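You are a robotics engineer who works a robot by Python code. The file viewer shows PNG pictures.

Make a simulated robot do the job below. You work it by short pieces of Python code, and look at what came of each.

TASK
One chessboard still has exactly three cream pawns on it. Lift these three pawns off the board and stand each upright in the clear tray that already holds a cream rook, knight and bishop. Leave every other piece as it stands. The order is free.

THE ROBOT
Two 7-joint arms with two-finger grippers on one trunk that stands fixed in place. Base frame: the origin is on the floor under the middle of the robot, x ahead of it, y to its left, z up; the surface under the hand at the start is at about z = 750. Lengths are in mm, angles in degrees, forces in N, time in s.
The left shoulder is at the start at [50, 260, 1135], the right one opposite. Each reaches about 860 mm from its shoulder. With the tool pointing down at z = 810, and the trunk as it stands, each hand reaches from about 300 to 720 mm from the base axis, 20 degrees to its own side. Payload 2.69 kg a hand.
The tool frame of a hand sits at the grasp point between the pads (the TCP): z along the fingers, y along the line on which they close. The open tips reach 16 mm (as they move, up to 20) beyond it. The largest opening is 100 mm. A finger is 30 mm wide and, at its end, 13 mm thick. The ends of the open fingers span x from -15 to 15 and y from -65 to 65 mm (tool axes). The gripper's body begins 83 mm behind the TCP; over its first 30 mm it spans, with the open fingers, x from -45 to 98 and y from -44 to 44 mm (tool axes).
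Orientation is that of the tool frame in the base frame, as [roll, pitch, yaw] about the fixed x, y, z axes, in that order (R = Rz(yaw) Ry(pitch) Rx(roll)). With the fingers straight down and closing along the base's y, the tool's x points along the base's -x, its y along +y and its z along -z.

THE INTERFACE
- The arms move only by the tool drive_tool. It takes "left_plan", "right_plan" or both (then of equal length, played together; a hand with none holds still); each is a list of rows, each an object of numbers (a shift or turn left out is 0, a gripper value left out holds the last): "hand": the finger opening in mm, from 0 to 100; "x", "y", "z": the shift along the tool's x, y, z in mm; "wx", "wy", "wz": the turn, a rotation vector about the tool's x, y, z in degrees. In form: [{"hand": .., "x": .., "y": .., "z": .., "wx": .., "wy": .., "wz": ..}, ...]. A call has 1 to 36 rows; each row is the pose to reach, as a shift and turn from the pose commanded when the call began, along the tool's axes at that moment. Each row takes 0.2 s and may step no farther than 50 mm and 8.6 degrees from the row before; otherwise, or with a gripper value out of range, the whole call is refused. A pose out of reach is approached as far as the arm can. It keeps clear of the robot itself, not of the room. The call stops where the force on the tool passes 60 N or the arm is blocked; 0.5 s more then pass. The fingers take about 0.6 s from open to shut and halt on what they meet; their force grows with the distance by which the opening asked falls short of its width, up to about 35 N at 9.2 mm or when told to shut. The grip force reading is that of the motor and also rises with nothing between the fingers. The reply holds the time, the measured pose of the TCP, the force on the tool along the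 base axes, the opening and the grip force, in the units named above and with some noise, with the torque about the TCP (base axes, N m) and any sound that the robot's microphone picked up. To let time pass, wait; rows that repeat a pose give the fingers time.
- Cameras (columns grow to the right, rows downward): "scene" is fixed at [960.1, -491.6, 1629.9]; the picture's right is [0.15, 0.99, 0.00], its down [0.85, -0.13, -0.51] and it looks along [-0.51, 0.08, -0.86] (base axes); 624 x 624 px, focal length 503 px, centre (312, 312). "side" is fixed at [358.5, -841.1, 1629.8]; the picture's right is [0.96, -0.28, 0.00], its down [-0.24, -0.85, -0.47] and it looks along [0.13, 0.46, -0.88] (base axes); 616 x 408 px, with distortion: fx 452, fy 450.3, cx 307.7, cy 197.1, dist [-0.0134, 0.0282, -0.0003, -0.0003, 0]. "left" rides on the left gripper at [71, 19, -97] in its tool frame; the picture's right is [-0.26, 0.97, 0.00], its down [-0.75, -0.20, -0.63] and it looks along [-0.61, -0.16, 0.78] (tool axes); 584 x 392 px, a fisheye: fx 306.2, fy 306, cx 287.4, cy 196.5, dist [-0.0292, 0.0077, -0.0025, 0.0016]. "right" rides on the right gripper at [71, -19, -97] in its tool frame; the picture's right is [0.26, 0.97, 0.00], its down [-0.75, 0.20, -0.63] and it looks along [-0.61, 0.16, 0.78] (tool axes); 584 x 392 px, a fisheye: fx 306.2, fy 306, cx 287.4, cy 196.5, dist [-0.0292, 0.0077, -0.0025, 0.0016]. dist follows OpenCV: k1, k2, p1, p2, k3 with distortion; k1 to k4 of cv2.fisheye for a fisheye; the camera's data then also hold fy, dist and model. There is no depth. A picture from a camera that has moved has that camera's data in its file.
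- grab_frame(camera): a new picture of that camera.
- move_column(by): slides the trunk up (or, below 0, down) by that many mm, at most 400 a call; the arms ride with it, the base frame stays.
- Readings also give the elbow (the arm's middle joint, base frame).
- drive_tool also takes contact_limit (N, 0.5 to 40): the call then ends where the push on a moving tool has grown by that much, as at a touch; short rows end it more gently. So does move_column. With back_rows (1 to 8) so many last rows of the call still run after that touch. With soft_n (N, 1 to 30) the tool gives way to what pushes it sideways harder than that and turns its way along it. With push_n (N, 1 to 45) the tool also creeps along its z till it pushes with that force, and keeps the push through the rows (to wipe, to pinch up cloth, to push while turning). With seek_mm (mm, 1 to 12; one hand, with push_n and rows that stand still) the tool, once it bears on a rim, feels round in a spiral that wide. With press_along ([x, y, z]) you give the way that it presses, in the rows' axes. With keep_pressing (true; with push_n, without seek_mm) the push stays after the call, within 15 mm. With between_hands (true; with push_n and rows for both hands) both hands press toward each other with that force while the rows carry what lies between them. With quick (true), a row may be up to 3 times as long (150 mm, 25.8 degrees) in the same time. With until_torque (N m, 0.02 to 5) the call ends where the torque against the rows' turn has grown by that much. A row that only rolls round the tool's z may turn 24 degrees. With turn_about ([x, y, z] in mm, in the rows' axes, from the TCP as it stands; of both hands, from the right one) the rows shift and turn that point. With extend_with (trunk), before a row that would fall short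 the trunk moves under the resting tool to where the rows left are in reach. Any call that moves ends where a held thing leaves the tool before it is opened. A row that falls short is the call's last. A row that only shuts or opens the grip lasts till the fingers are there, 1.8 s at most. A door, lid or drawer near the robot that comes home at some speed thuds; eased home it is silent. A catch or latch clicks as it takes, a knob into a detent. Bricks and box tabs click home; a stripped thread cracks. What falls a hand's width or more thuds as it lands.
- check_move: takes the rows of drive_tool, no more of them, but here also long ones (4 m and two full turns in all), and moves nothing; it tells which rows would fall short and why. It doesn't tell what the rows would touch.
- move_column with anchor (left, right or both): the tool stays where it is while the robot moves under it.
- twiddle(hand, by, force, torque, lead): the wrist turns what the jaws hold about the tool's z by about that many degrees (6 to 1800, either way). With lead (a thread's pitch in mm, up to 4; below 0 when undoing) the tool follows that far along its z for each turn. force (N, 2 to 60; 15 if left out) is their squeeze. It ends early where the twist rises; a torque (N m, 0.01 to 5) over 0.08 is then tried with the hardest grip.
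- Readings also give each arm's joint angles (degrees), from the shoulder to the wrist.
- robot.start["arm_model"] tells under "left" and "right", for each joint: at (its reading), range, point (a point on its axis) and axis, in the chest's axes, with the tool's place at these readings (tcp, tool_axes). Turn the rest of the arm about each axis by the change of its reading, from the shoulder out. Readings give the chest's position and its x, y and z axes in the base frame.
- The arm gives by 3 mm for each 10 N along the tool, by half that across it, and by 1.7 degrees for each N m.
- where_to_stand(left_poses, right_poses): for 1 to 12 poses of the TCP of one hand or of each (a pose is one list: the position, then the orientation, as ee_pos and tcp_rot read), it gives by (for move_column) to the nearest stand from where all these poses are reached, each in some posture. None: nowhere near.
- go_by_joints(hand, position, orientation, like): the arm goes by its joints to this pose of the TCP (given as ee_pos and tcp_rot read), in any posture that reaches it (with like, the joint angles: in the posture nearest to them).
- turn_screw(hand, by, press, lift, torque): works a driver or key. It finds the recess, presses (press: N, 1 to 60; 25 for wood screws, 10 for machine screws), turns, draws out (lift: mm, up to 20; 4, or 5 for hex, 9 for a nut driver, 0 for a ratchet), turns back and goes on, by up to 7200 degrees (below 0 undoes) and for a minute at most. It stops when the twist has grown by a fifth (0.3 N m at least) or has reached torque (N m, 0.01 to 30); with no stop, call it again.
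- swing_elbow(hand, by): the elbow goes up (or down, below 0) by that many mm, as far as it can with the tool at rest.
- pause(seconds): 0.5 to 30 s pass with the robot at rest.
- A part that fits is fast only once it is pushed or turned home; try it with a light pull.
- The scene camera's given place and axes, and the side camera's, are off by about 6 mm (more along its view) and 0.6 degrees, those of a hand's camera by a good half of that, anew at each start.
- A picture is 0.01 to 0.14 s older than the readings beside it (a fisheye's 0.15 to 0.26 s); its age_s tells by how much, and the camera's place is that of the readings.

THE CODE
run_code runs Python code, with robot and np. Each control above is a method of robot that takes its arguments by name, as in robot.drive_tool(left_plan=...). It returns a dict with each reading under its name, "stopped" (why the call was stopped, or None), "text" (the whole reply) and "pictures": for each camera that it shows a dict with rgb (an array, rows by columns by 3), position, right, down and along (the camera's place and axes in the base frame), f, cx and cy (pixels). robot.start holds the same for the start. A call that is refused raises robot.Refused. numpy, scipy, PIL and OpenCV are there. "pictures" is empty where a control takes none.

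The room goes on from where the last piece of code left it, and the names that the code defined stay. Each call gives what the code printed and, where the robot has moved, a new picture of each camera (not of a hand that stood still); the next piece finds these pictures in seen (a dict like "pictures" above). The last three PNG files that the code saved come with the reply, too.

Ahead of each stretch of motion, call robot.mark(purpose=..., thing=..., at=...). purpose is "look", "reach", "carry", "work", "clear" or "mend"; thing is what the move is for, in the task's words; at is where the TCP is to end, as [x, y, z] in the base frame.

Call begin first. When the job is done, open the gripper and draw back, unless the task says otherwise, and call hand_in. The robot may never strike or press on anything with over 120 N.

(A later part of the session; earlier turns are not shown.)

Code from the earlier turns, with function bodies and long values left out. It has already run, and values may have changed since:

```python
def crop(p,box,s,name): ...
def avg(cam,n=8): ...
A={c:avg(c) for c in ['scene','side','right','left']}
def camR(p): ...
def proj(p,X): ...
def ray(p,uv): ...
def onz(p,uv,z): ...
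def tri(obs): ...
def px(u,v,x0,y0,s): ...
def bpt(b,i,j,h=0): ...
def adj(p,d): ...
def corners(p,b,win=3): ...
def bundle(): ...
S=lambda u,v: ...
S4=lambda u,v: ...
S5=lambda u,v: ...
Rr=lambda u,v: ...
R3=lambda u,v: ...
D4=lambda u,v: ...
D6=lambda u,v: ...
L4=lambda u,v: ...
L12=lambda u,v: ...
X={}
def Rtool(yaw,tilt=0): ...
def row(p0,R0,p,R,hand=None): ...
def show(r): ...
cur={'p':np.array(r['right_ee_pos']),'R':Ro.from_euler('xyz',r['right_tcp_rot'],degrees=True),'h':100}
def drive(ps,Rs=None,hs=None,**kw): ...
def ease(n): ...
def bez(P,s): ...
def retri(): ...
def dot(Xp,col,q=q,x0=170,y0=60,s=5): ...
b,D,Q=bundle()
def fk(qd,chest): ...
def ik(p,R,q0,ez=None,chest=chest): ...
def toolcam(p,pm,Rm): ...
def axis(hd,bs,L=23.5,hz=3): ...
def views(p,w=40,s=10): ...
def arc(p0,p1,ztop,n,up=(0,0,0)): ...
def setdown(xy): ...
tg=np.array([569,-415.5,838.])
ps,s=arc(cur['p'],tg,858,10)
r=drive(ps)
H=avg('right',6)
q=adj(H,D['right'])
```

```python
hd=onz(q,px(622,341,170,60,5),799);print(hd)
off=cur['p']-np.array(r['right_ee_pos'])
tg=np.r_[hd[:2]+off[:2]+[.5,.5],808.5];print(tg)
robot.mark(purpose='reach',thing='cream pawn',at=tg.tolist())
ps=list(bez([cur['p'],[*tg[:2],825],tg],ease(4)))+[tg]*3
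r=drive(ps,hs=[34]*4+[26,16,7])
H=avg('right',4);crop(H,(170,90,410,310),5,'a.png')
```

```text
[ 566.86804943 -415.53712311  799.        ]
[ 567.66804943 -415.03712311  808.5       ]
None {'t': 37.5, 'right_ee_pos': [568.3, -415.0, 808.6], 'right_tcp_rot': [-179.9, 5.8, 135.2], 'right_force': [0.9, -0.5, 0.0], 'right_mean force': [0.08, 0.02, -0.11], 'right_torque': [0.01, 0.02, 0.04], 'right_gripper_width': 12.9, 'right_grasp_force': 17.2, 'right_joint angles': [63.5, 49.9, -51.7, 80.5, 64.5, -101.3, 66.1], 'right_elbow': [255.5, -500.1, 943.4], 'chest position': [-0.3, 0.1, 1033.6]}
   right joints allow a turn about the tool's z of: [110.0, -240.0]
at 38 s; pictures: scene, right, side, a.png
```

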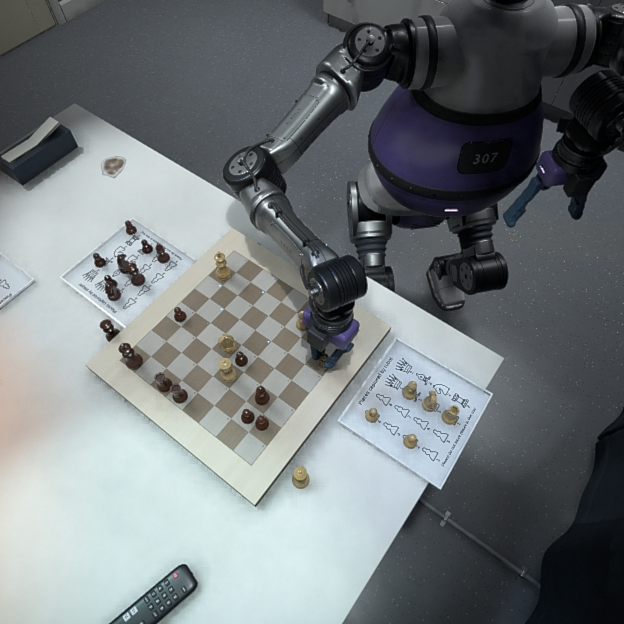

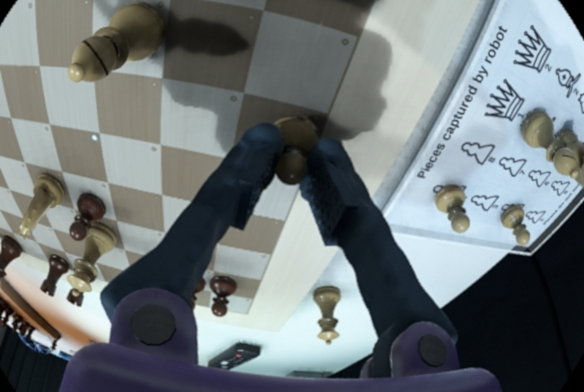

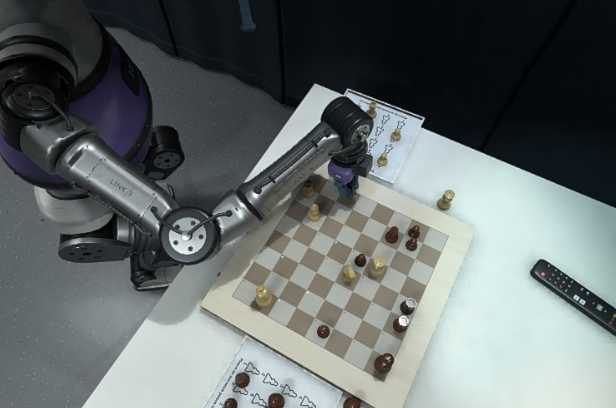

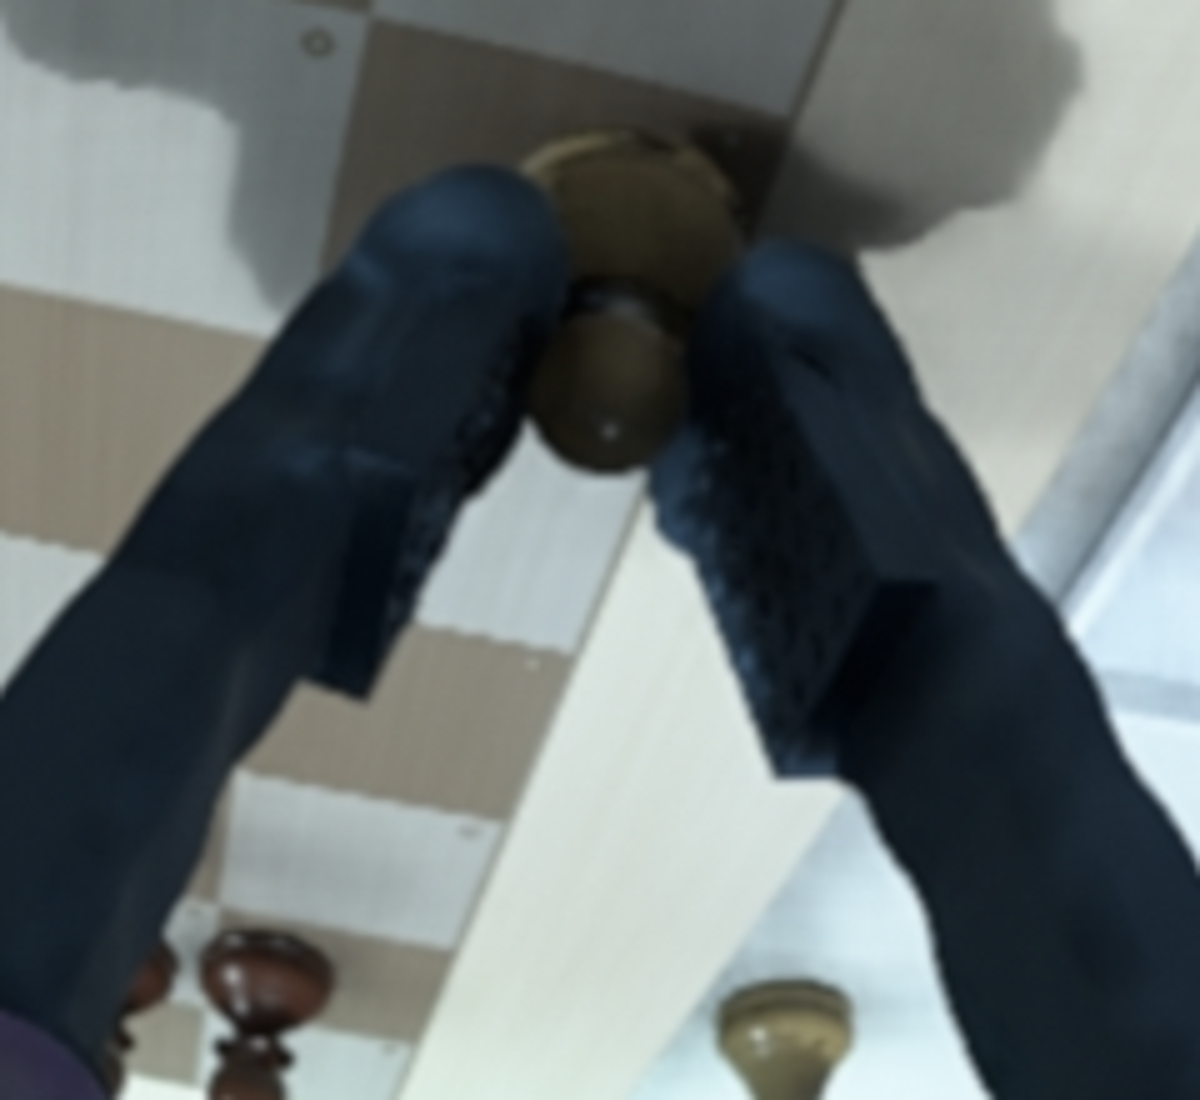

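```python
tg=np.array([645.5,-321.,801.])
ps,s=arc(cur['p'],tg,860,12);print(ps.round(0).tolist())
robot.mark(purpose='carry',thing='cream pawn',at=[645.5,-321,788])
r=drive(ps)
H=avg('right',4);crop(H,(170,90,410,310),4,'a.png')
```

```text
[[568.0, -415.0, 813.0], [568.0, -415.0, 825.0], [572.0, -410.0, 842.0], [583.0, -397.0, 852.0], [596.0, -381.0, 856.0], [609.0, -366.0, 856.0], [622.0, -350.0, 855.0], [634.0, -335.0, 849.0], [643.0, -324.0, 835.0], [645.0, -321.0, 818.0], [645.0, -321.0, 805.0], [646.0, -321.0, 801.0]]
None {'t': 40.5, 'right_ee_pos': [644.7, -321.3, 800.0], 'right_tcp_rot': [-179.9, 5.8, 135.2], 'right_force': [-1.2, 0.5, -0.7], 'right_torque': [0.02, -0.02, -0.01], 'right_gripper_width': 12.9, 'right_grasp_force': 16.9, 'right_joint angles': [71.3, 30.0, -56.8, 59.9, 58.3, -99.0, 66.3], 'right_elbow': [331.8, -411.4, 950.9], 'chest position': [0.9, 0.4, 1035.7]}
   right joints allow a turn about the tool's z of: [110.0, -240.0]
at 40 s; pictures: scene, right, side, a.png
```

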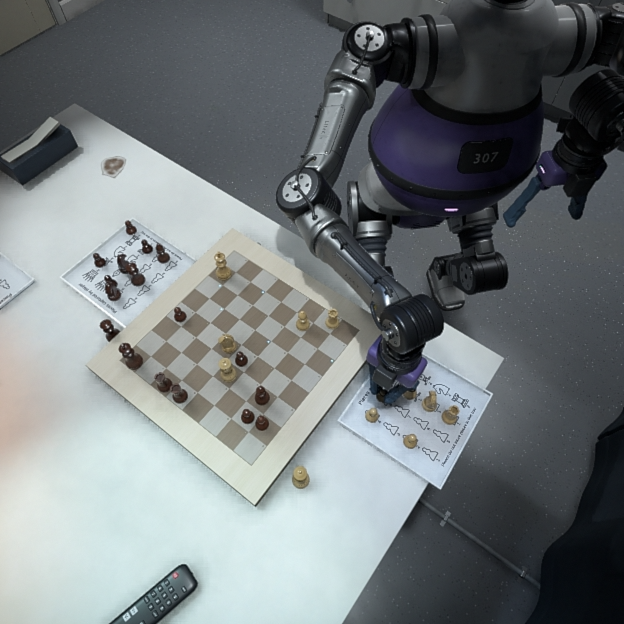

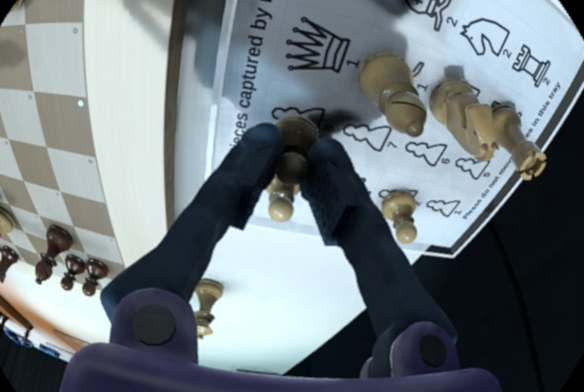

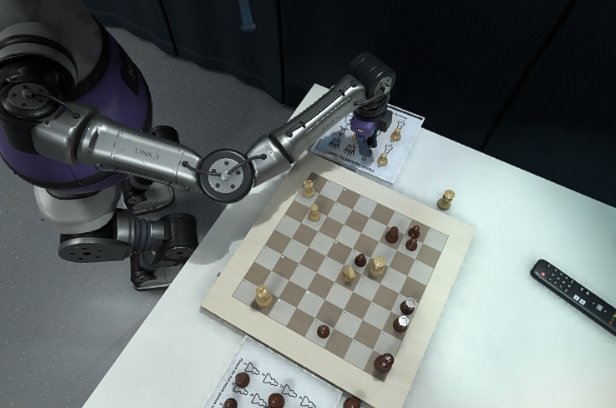

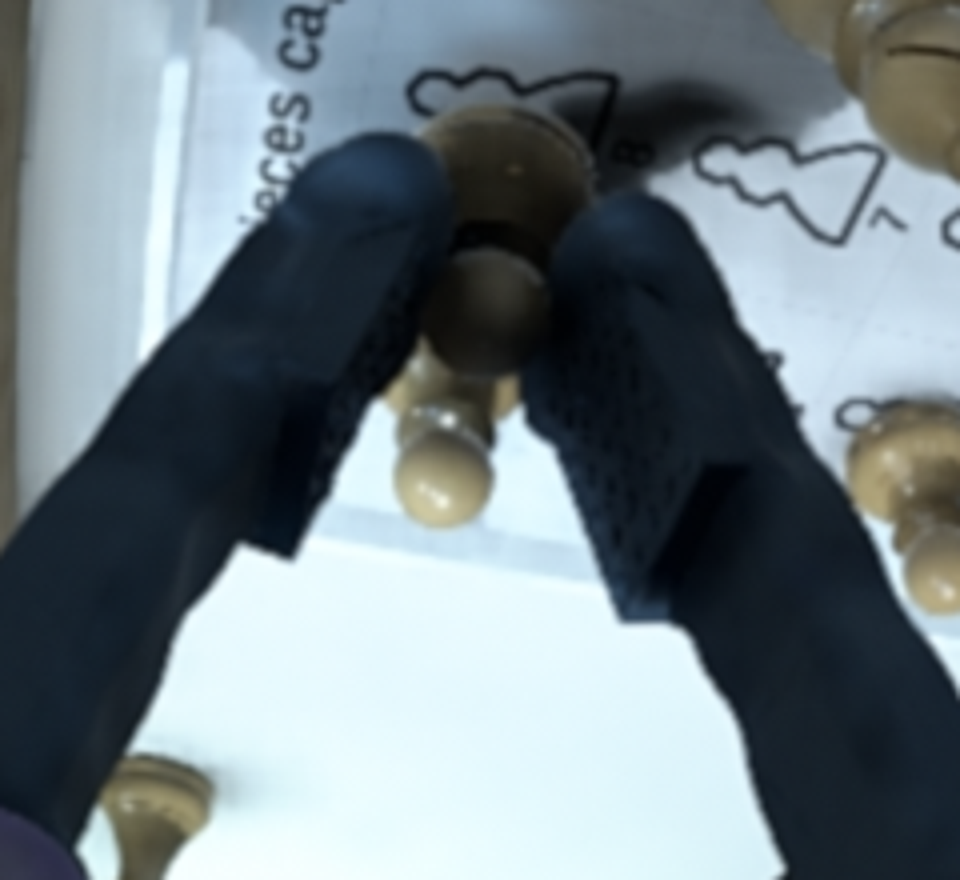

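```python
r=setdown([646.,-321.])
```

```text
stopped in row 7 (right hand): the force on the tool changed by as much as was asked; the commanded pose now lies on the row's line, as far along as the tool got {'t': 42.4, 'right_ee_pos': [646.7, -321.4, 789.0], 'right_tcp_rot': [-179.9, 5.8, 135.2], 'right_force': [-0.4, 0.4, -0.6], 'right_torque': [0.01, -0.04, 0.0], 'right_gripper_width': 12.5, 'right_grasp_force': 16.6, 'right_joint angles': [70.3, 29.7, -56.8, 59.2, 57.7, -97.7, 66.1], 'right_elbow': [331.0, -410.9, 944.8], 'chest position': [0.9, 0.4, 1035.7]}
   right joints allow a turn about the tool's z of: [110.0, -240.0]
   stopped in row 7 (right hand): the force on the tool changed by as much as was asked; the commanded pose now lies on the row's line, as far along as the tool got
None {'t': 43.1, 'right_ee_pos': [646.7, -321.3, 789.0], 'right_tcp_rot': [-179.9, 5.8, 135.2], 'right_force': [0.3, -0.4, -0.1], 'right_mean force': [0.05, 0.03, -0.04], 'right_torque': [0.0, 0.03, 0.01], 'right_gripper_width': 34.2, 'right_grasp_force': 0.1, 'right_joint angles': [70.3, 29.7, -56.8, 59.2, 57.7, -97.7, 66.1], 'right_elbow': [331.0, -410.9, 944.8], 'chest position': [0.9, 0.4, 1035.7]}
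   right joints allow a turn about the tool's z of: [110.0, -240.0]
at 43 s; pictures: scene, right, side
```

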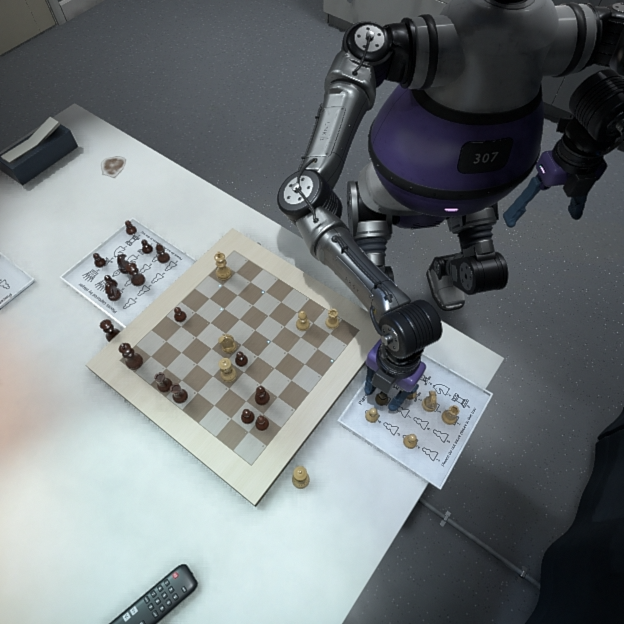

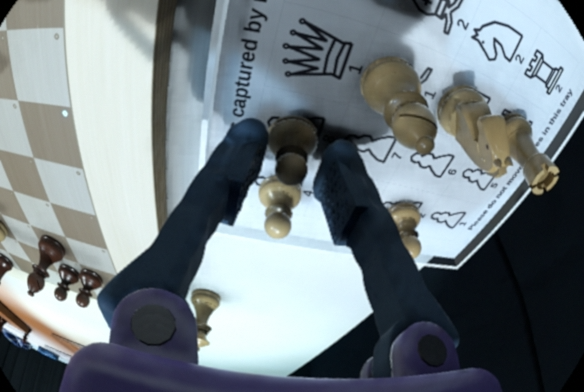

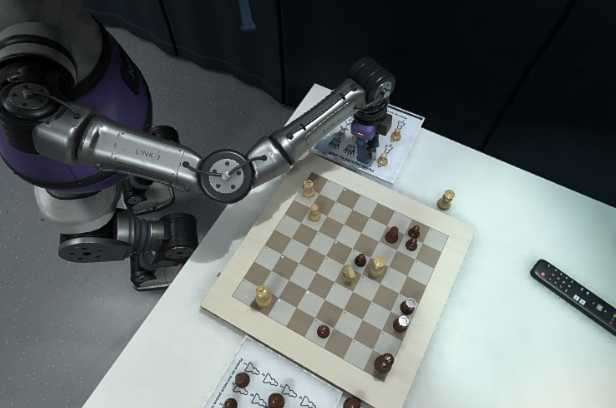

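```python
tg=np.array([535,-320,925.])
robot.mark(purpose='clear',thing='clear tray',at=tg.tolist())
s=ease(10);ps=bez([cur['p'],cur['p']+[0,0,80],cur['p']+[-10,0,125],tg],s)
r=drive(ps,hs=list(34+66*np.clip((ps[:,2]-860)/60,0,1)))
E=avg('scene',8);E2=avg('side',8)
crop(E,(280,290,510,500),5,'a.png')
a=A['scene']['rgb'];e=E['rgb'];g=a[450:550,100:250].mean((0,1))/e[450:550,100:250].mean((0,1))
crop(np.clip(np.abs(a-e*g)*3,0,255),(0,180,520,624),2,'b.png')
crop(avg('right',4),(150,60,500,330),3,'c.png')
```

```text
None {'t': 45.6, 'right_ee_pos': [535.8, -320.1, 923.4], 'right_tcp_rot': [-179.9, 6.2, 135.3], 'right_force': [0.1, 0.8, -0.9], 'right_torque': [-0.01, 0.04, 0.02], 'right_gripper_width': 99.9, 'right_grasp_force': 0.1, 'right_joint angles': [89.7, 49.3, -73.6, 91.7, 83.9, -105.7, 85.5], 'right_elbow': [280.9, -499.3, 1036.0], 'chest position': [1.0, 0.4, 1035.8]}
   right joints allow a turn about the tool's z of: [80.0, -250.0]
at 46 s; pictures: scene, right, side, a.png, b.png, c.png
```

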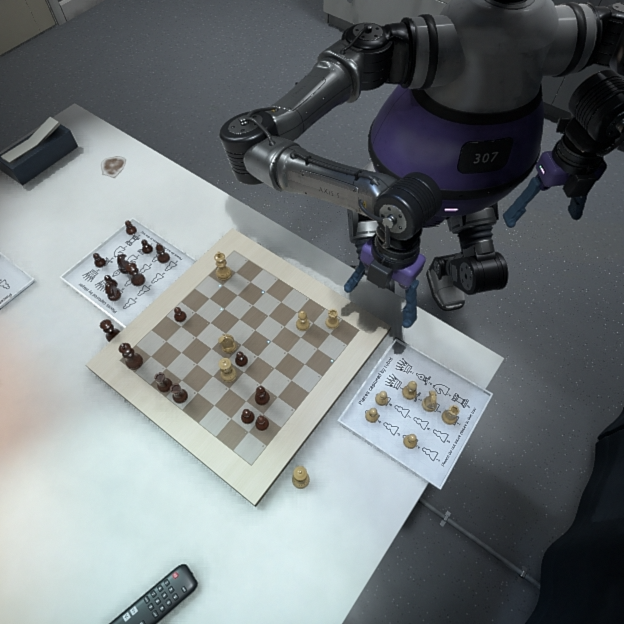

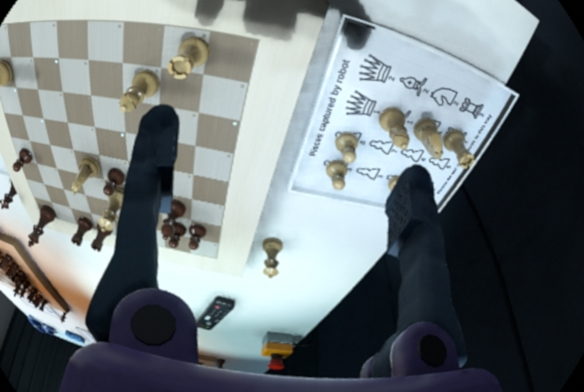

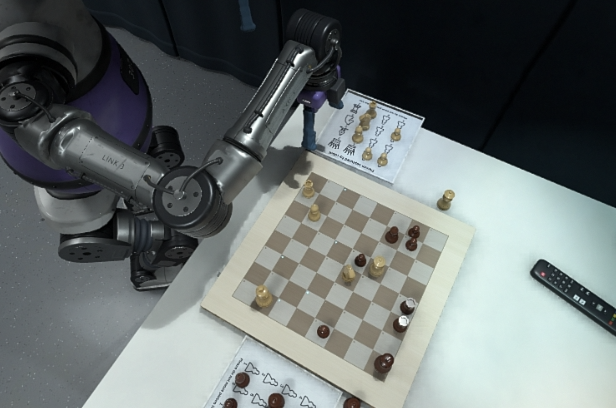

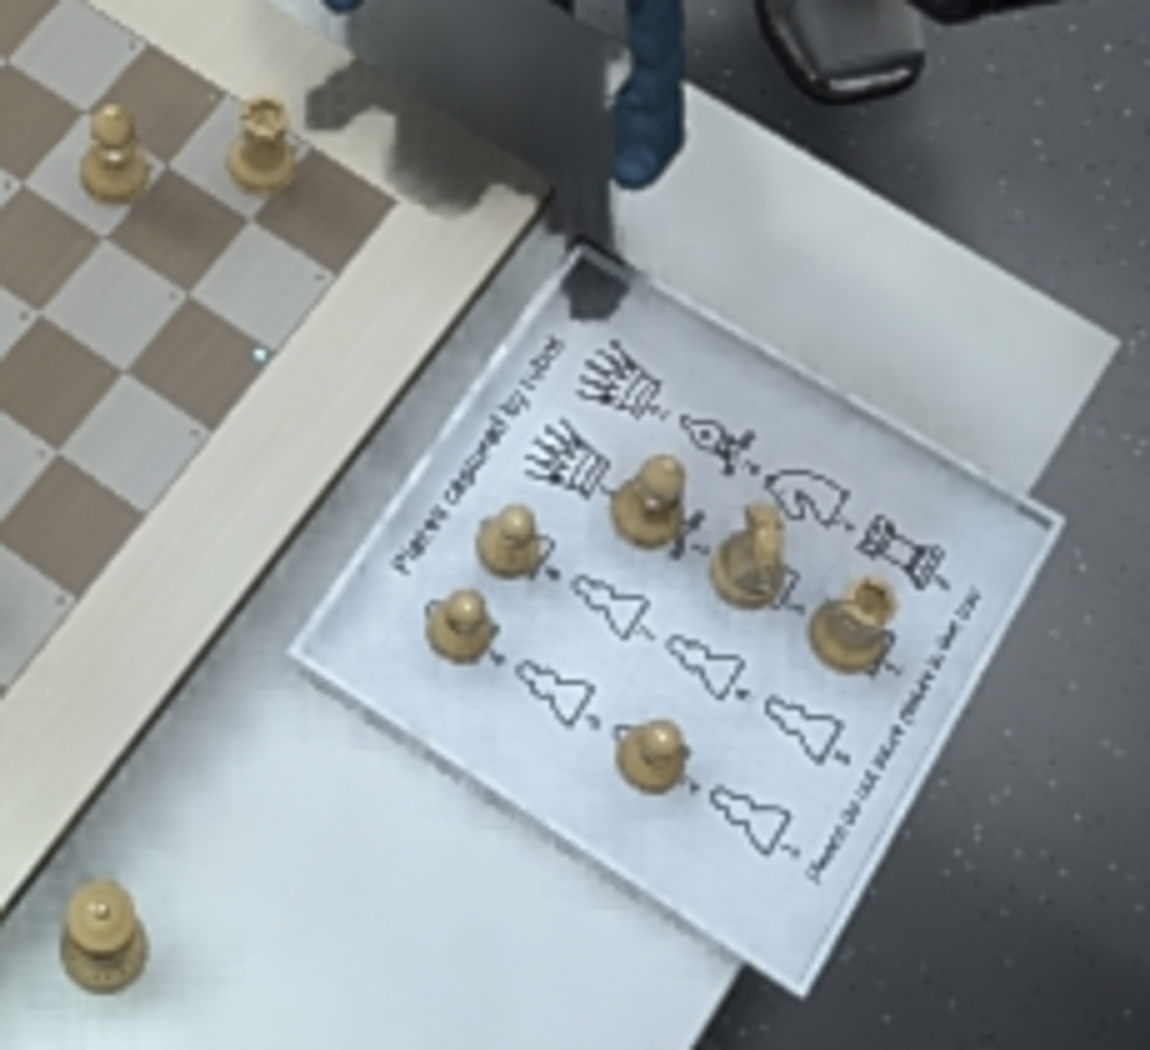

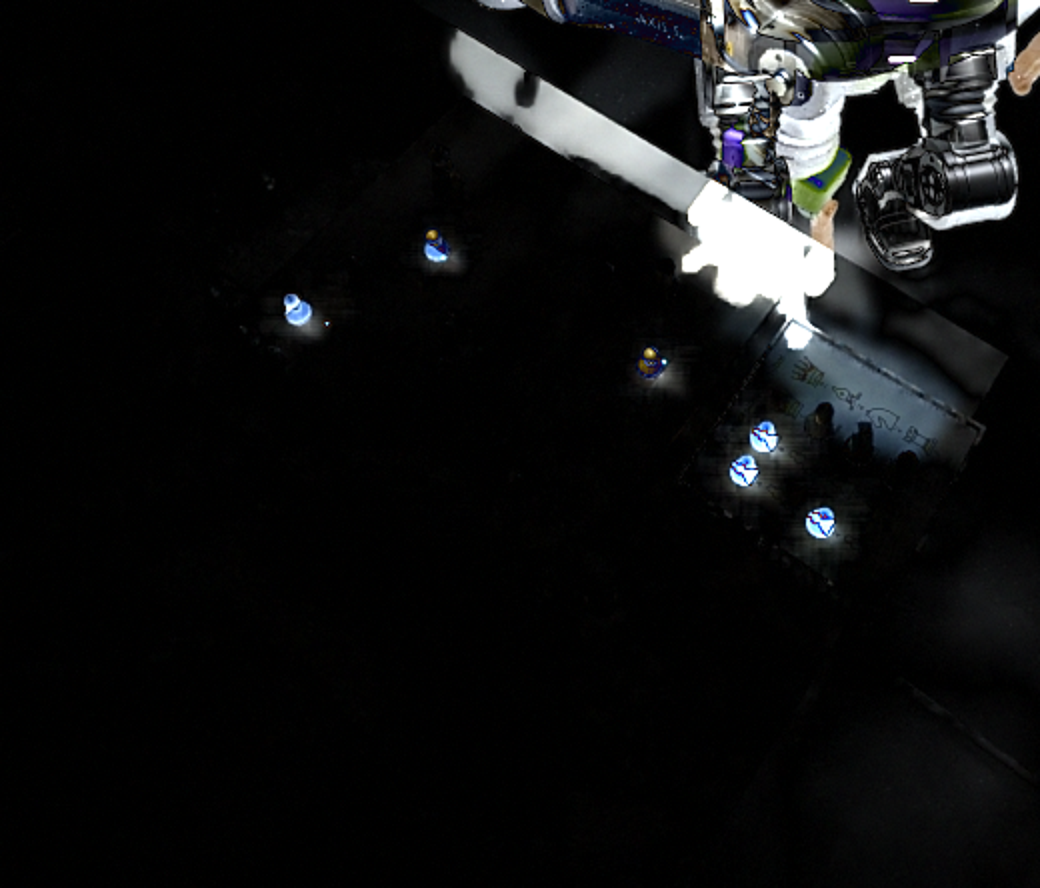

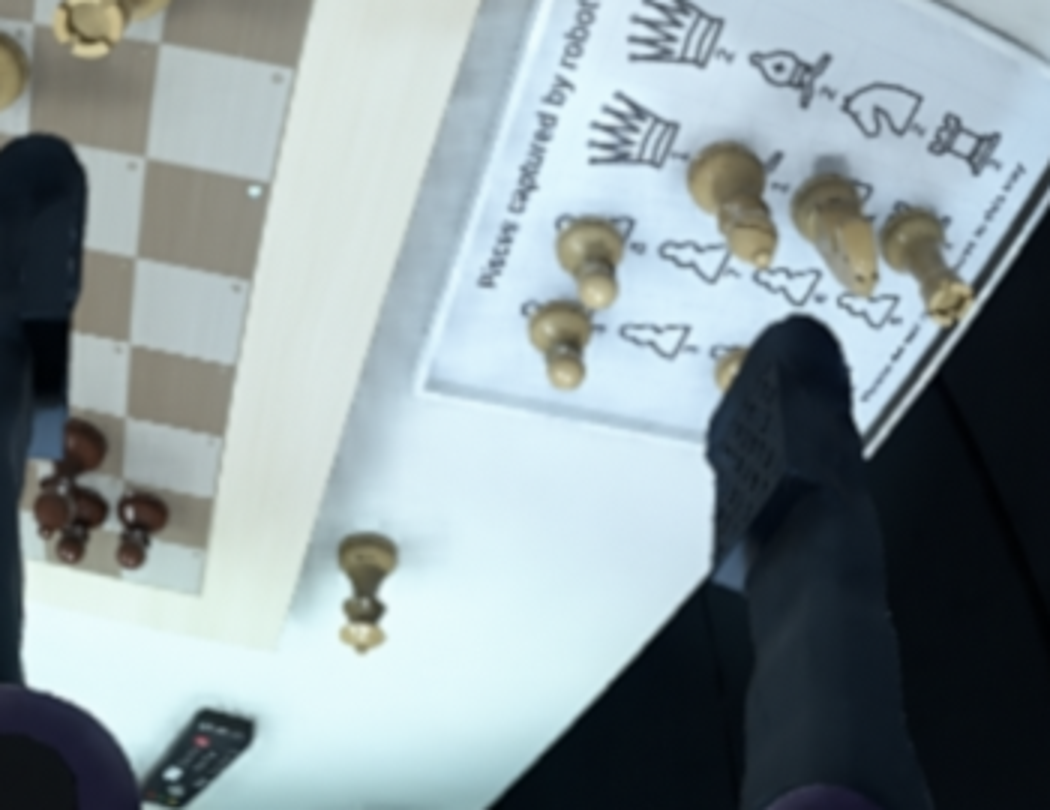

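Request:
hand_in()

```text
Handed in.
```

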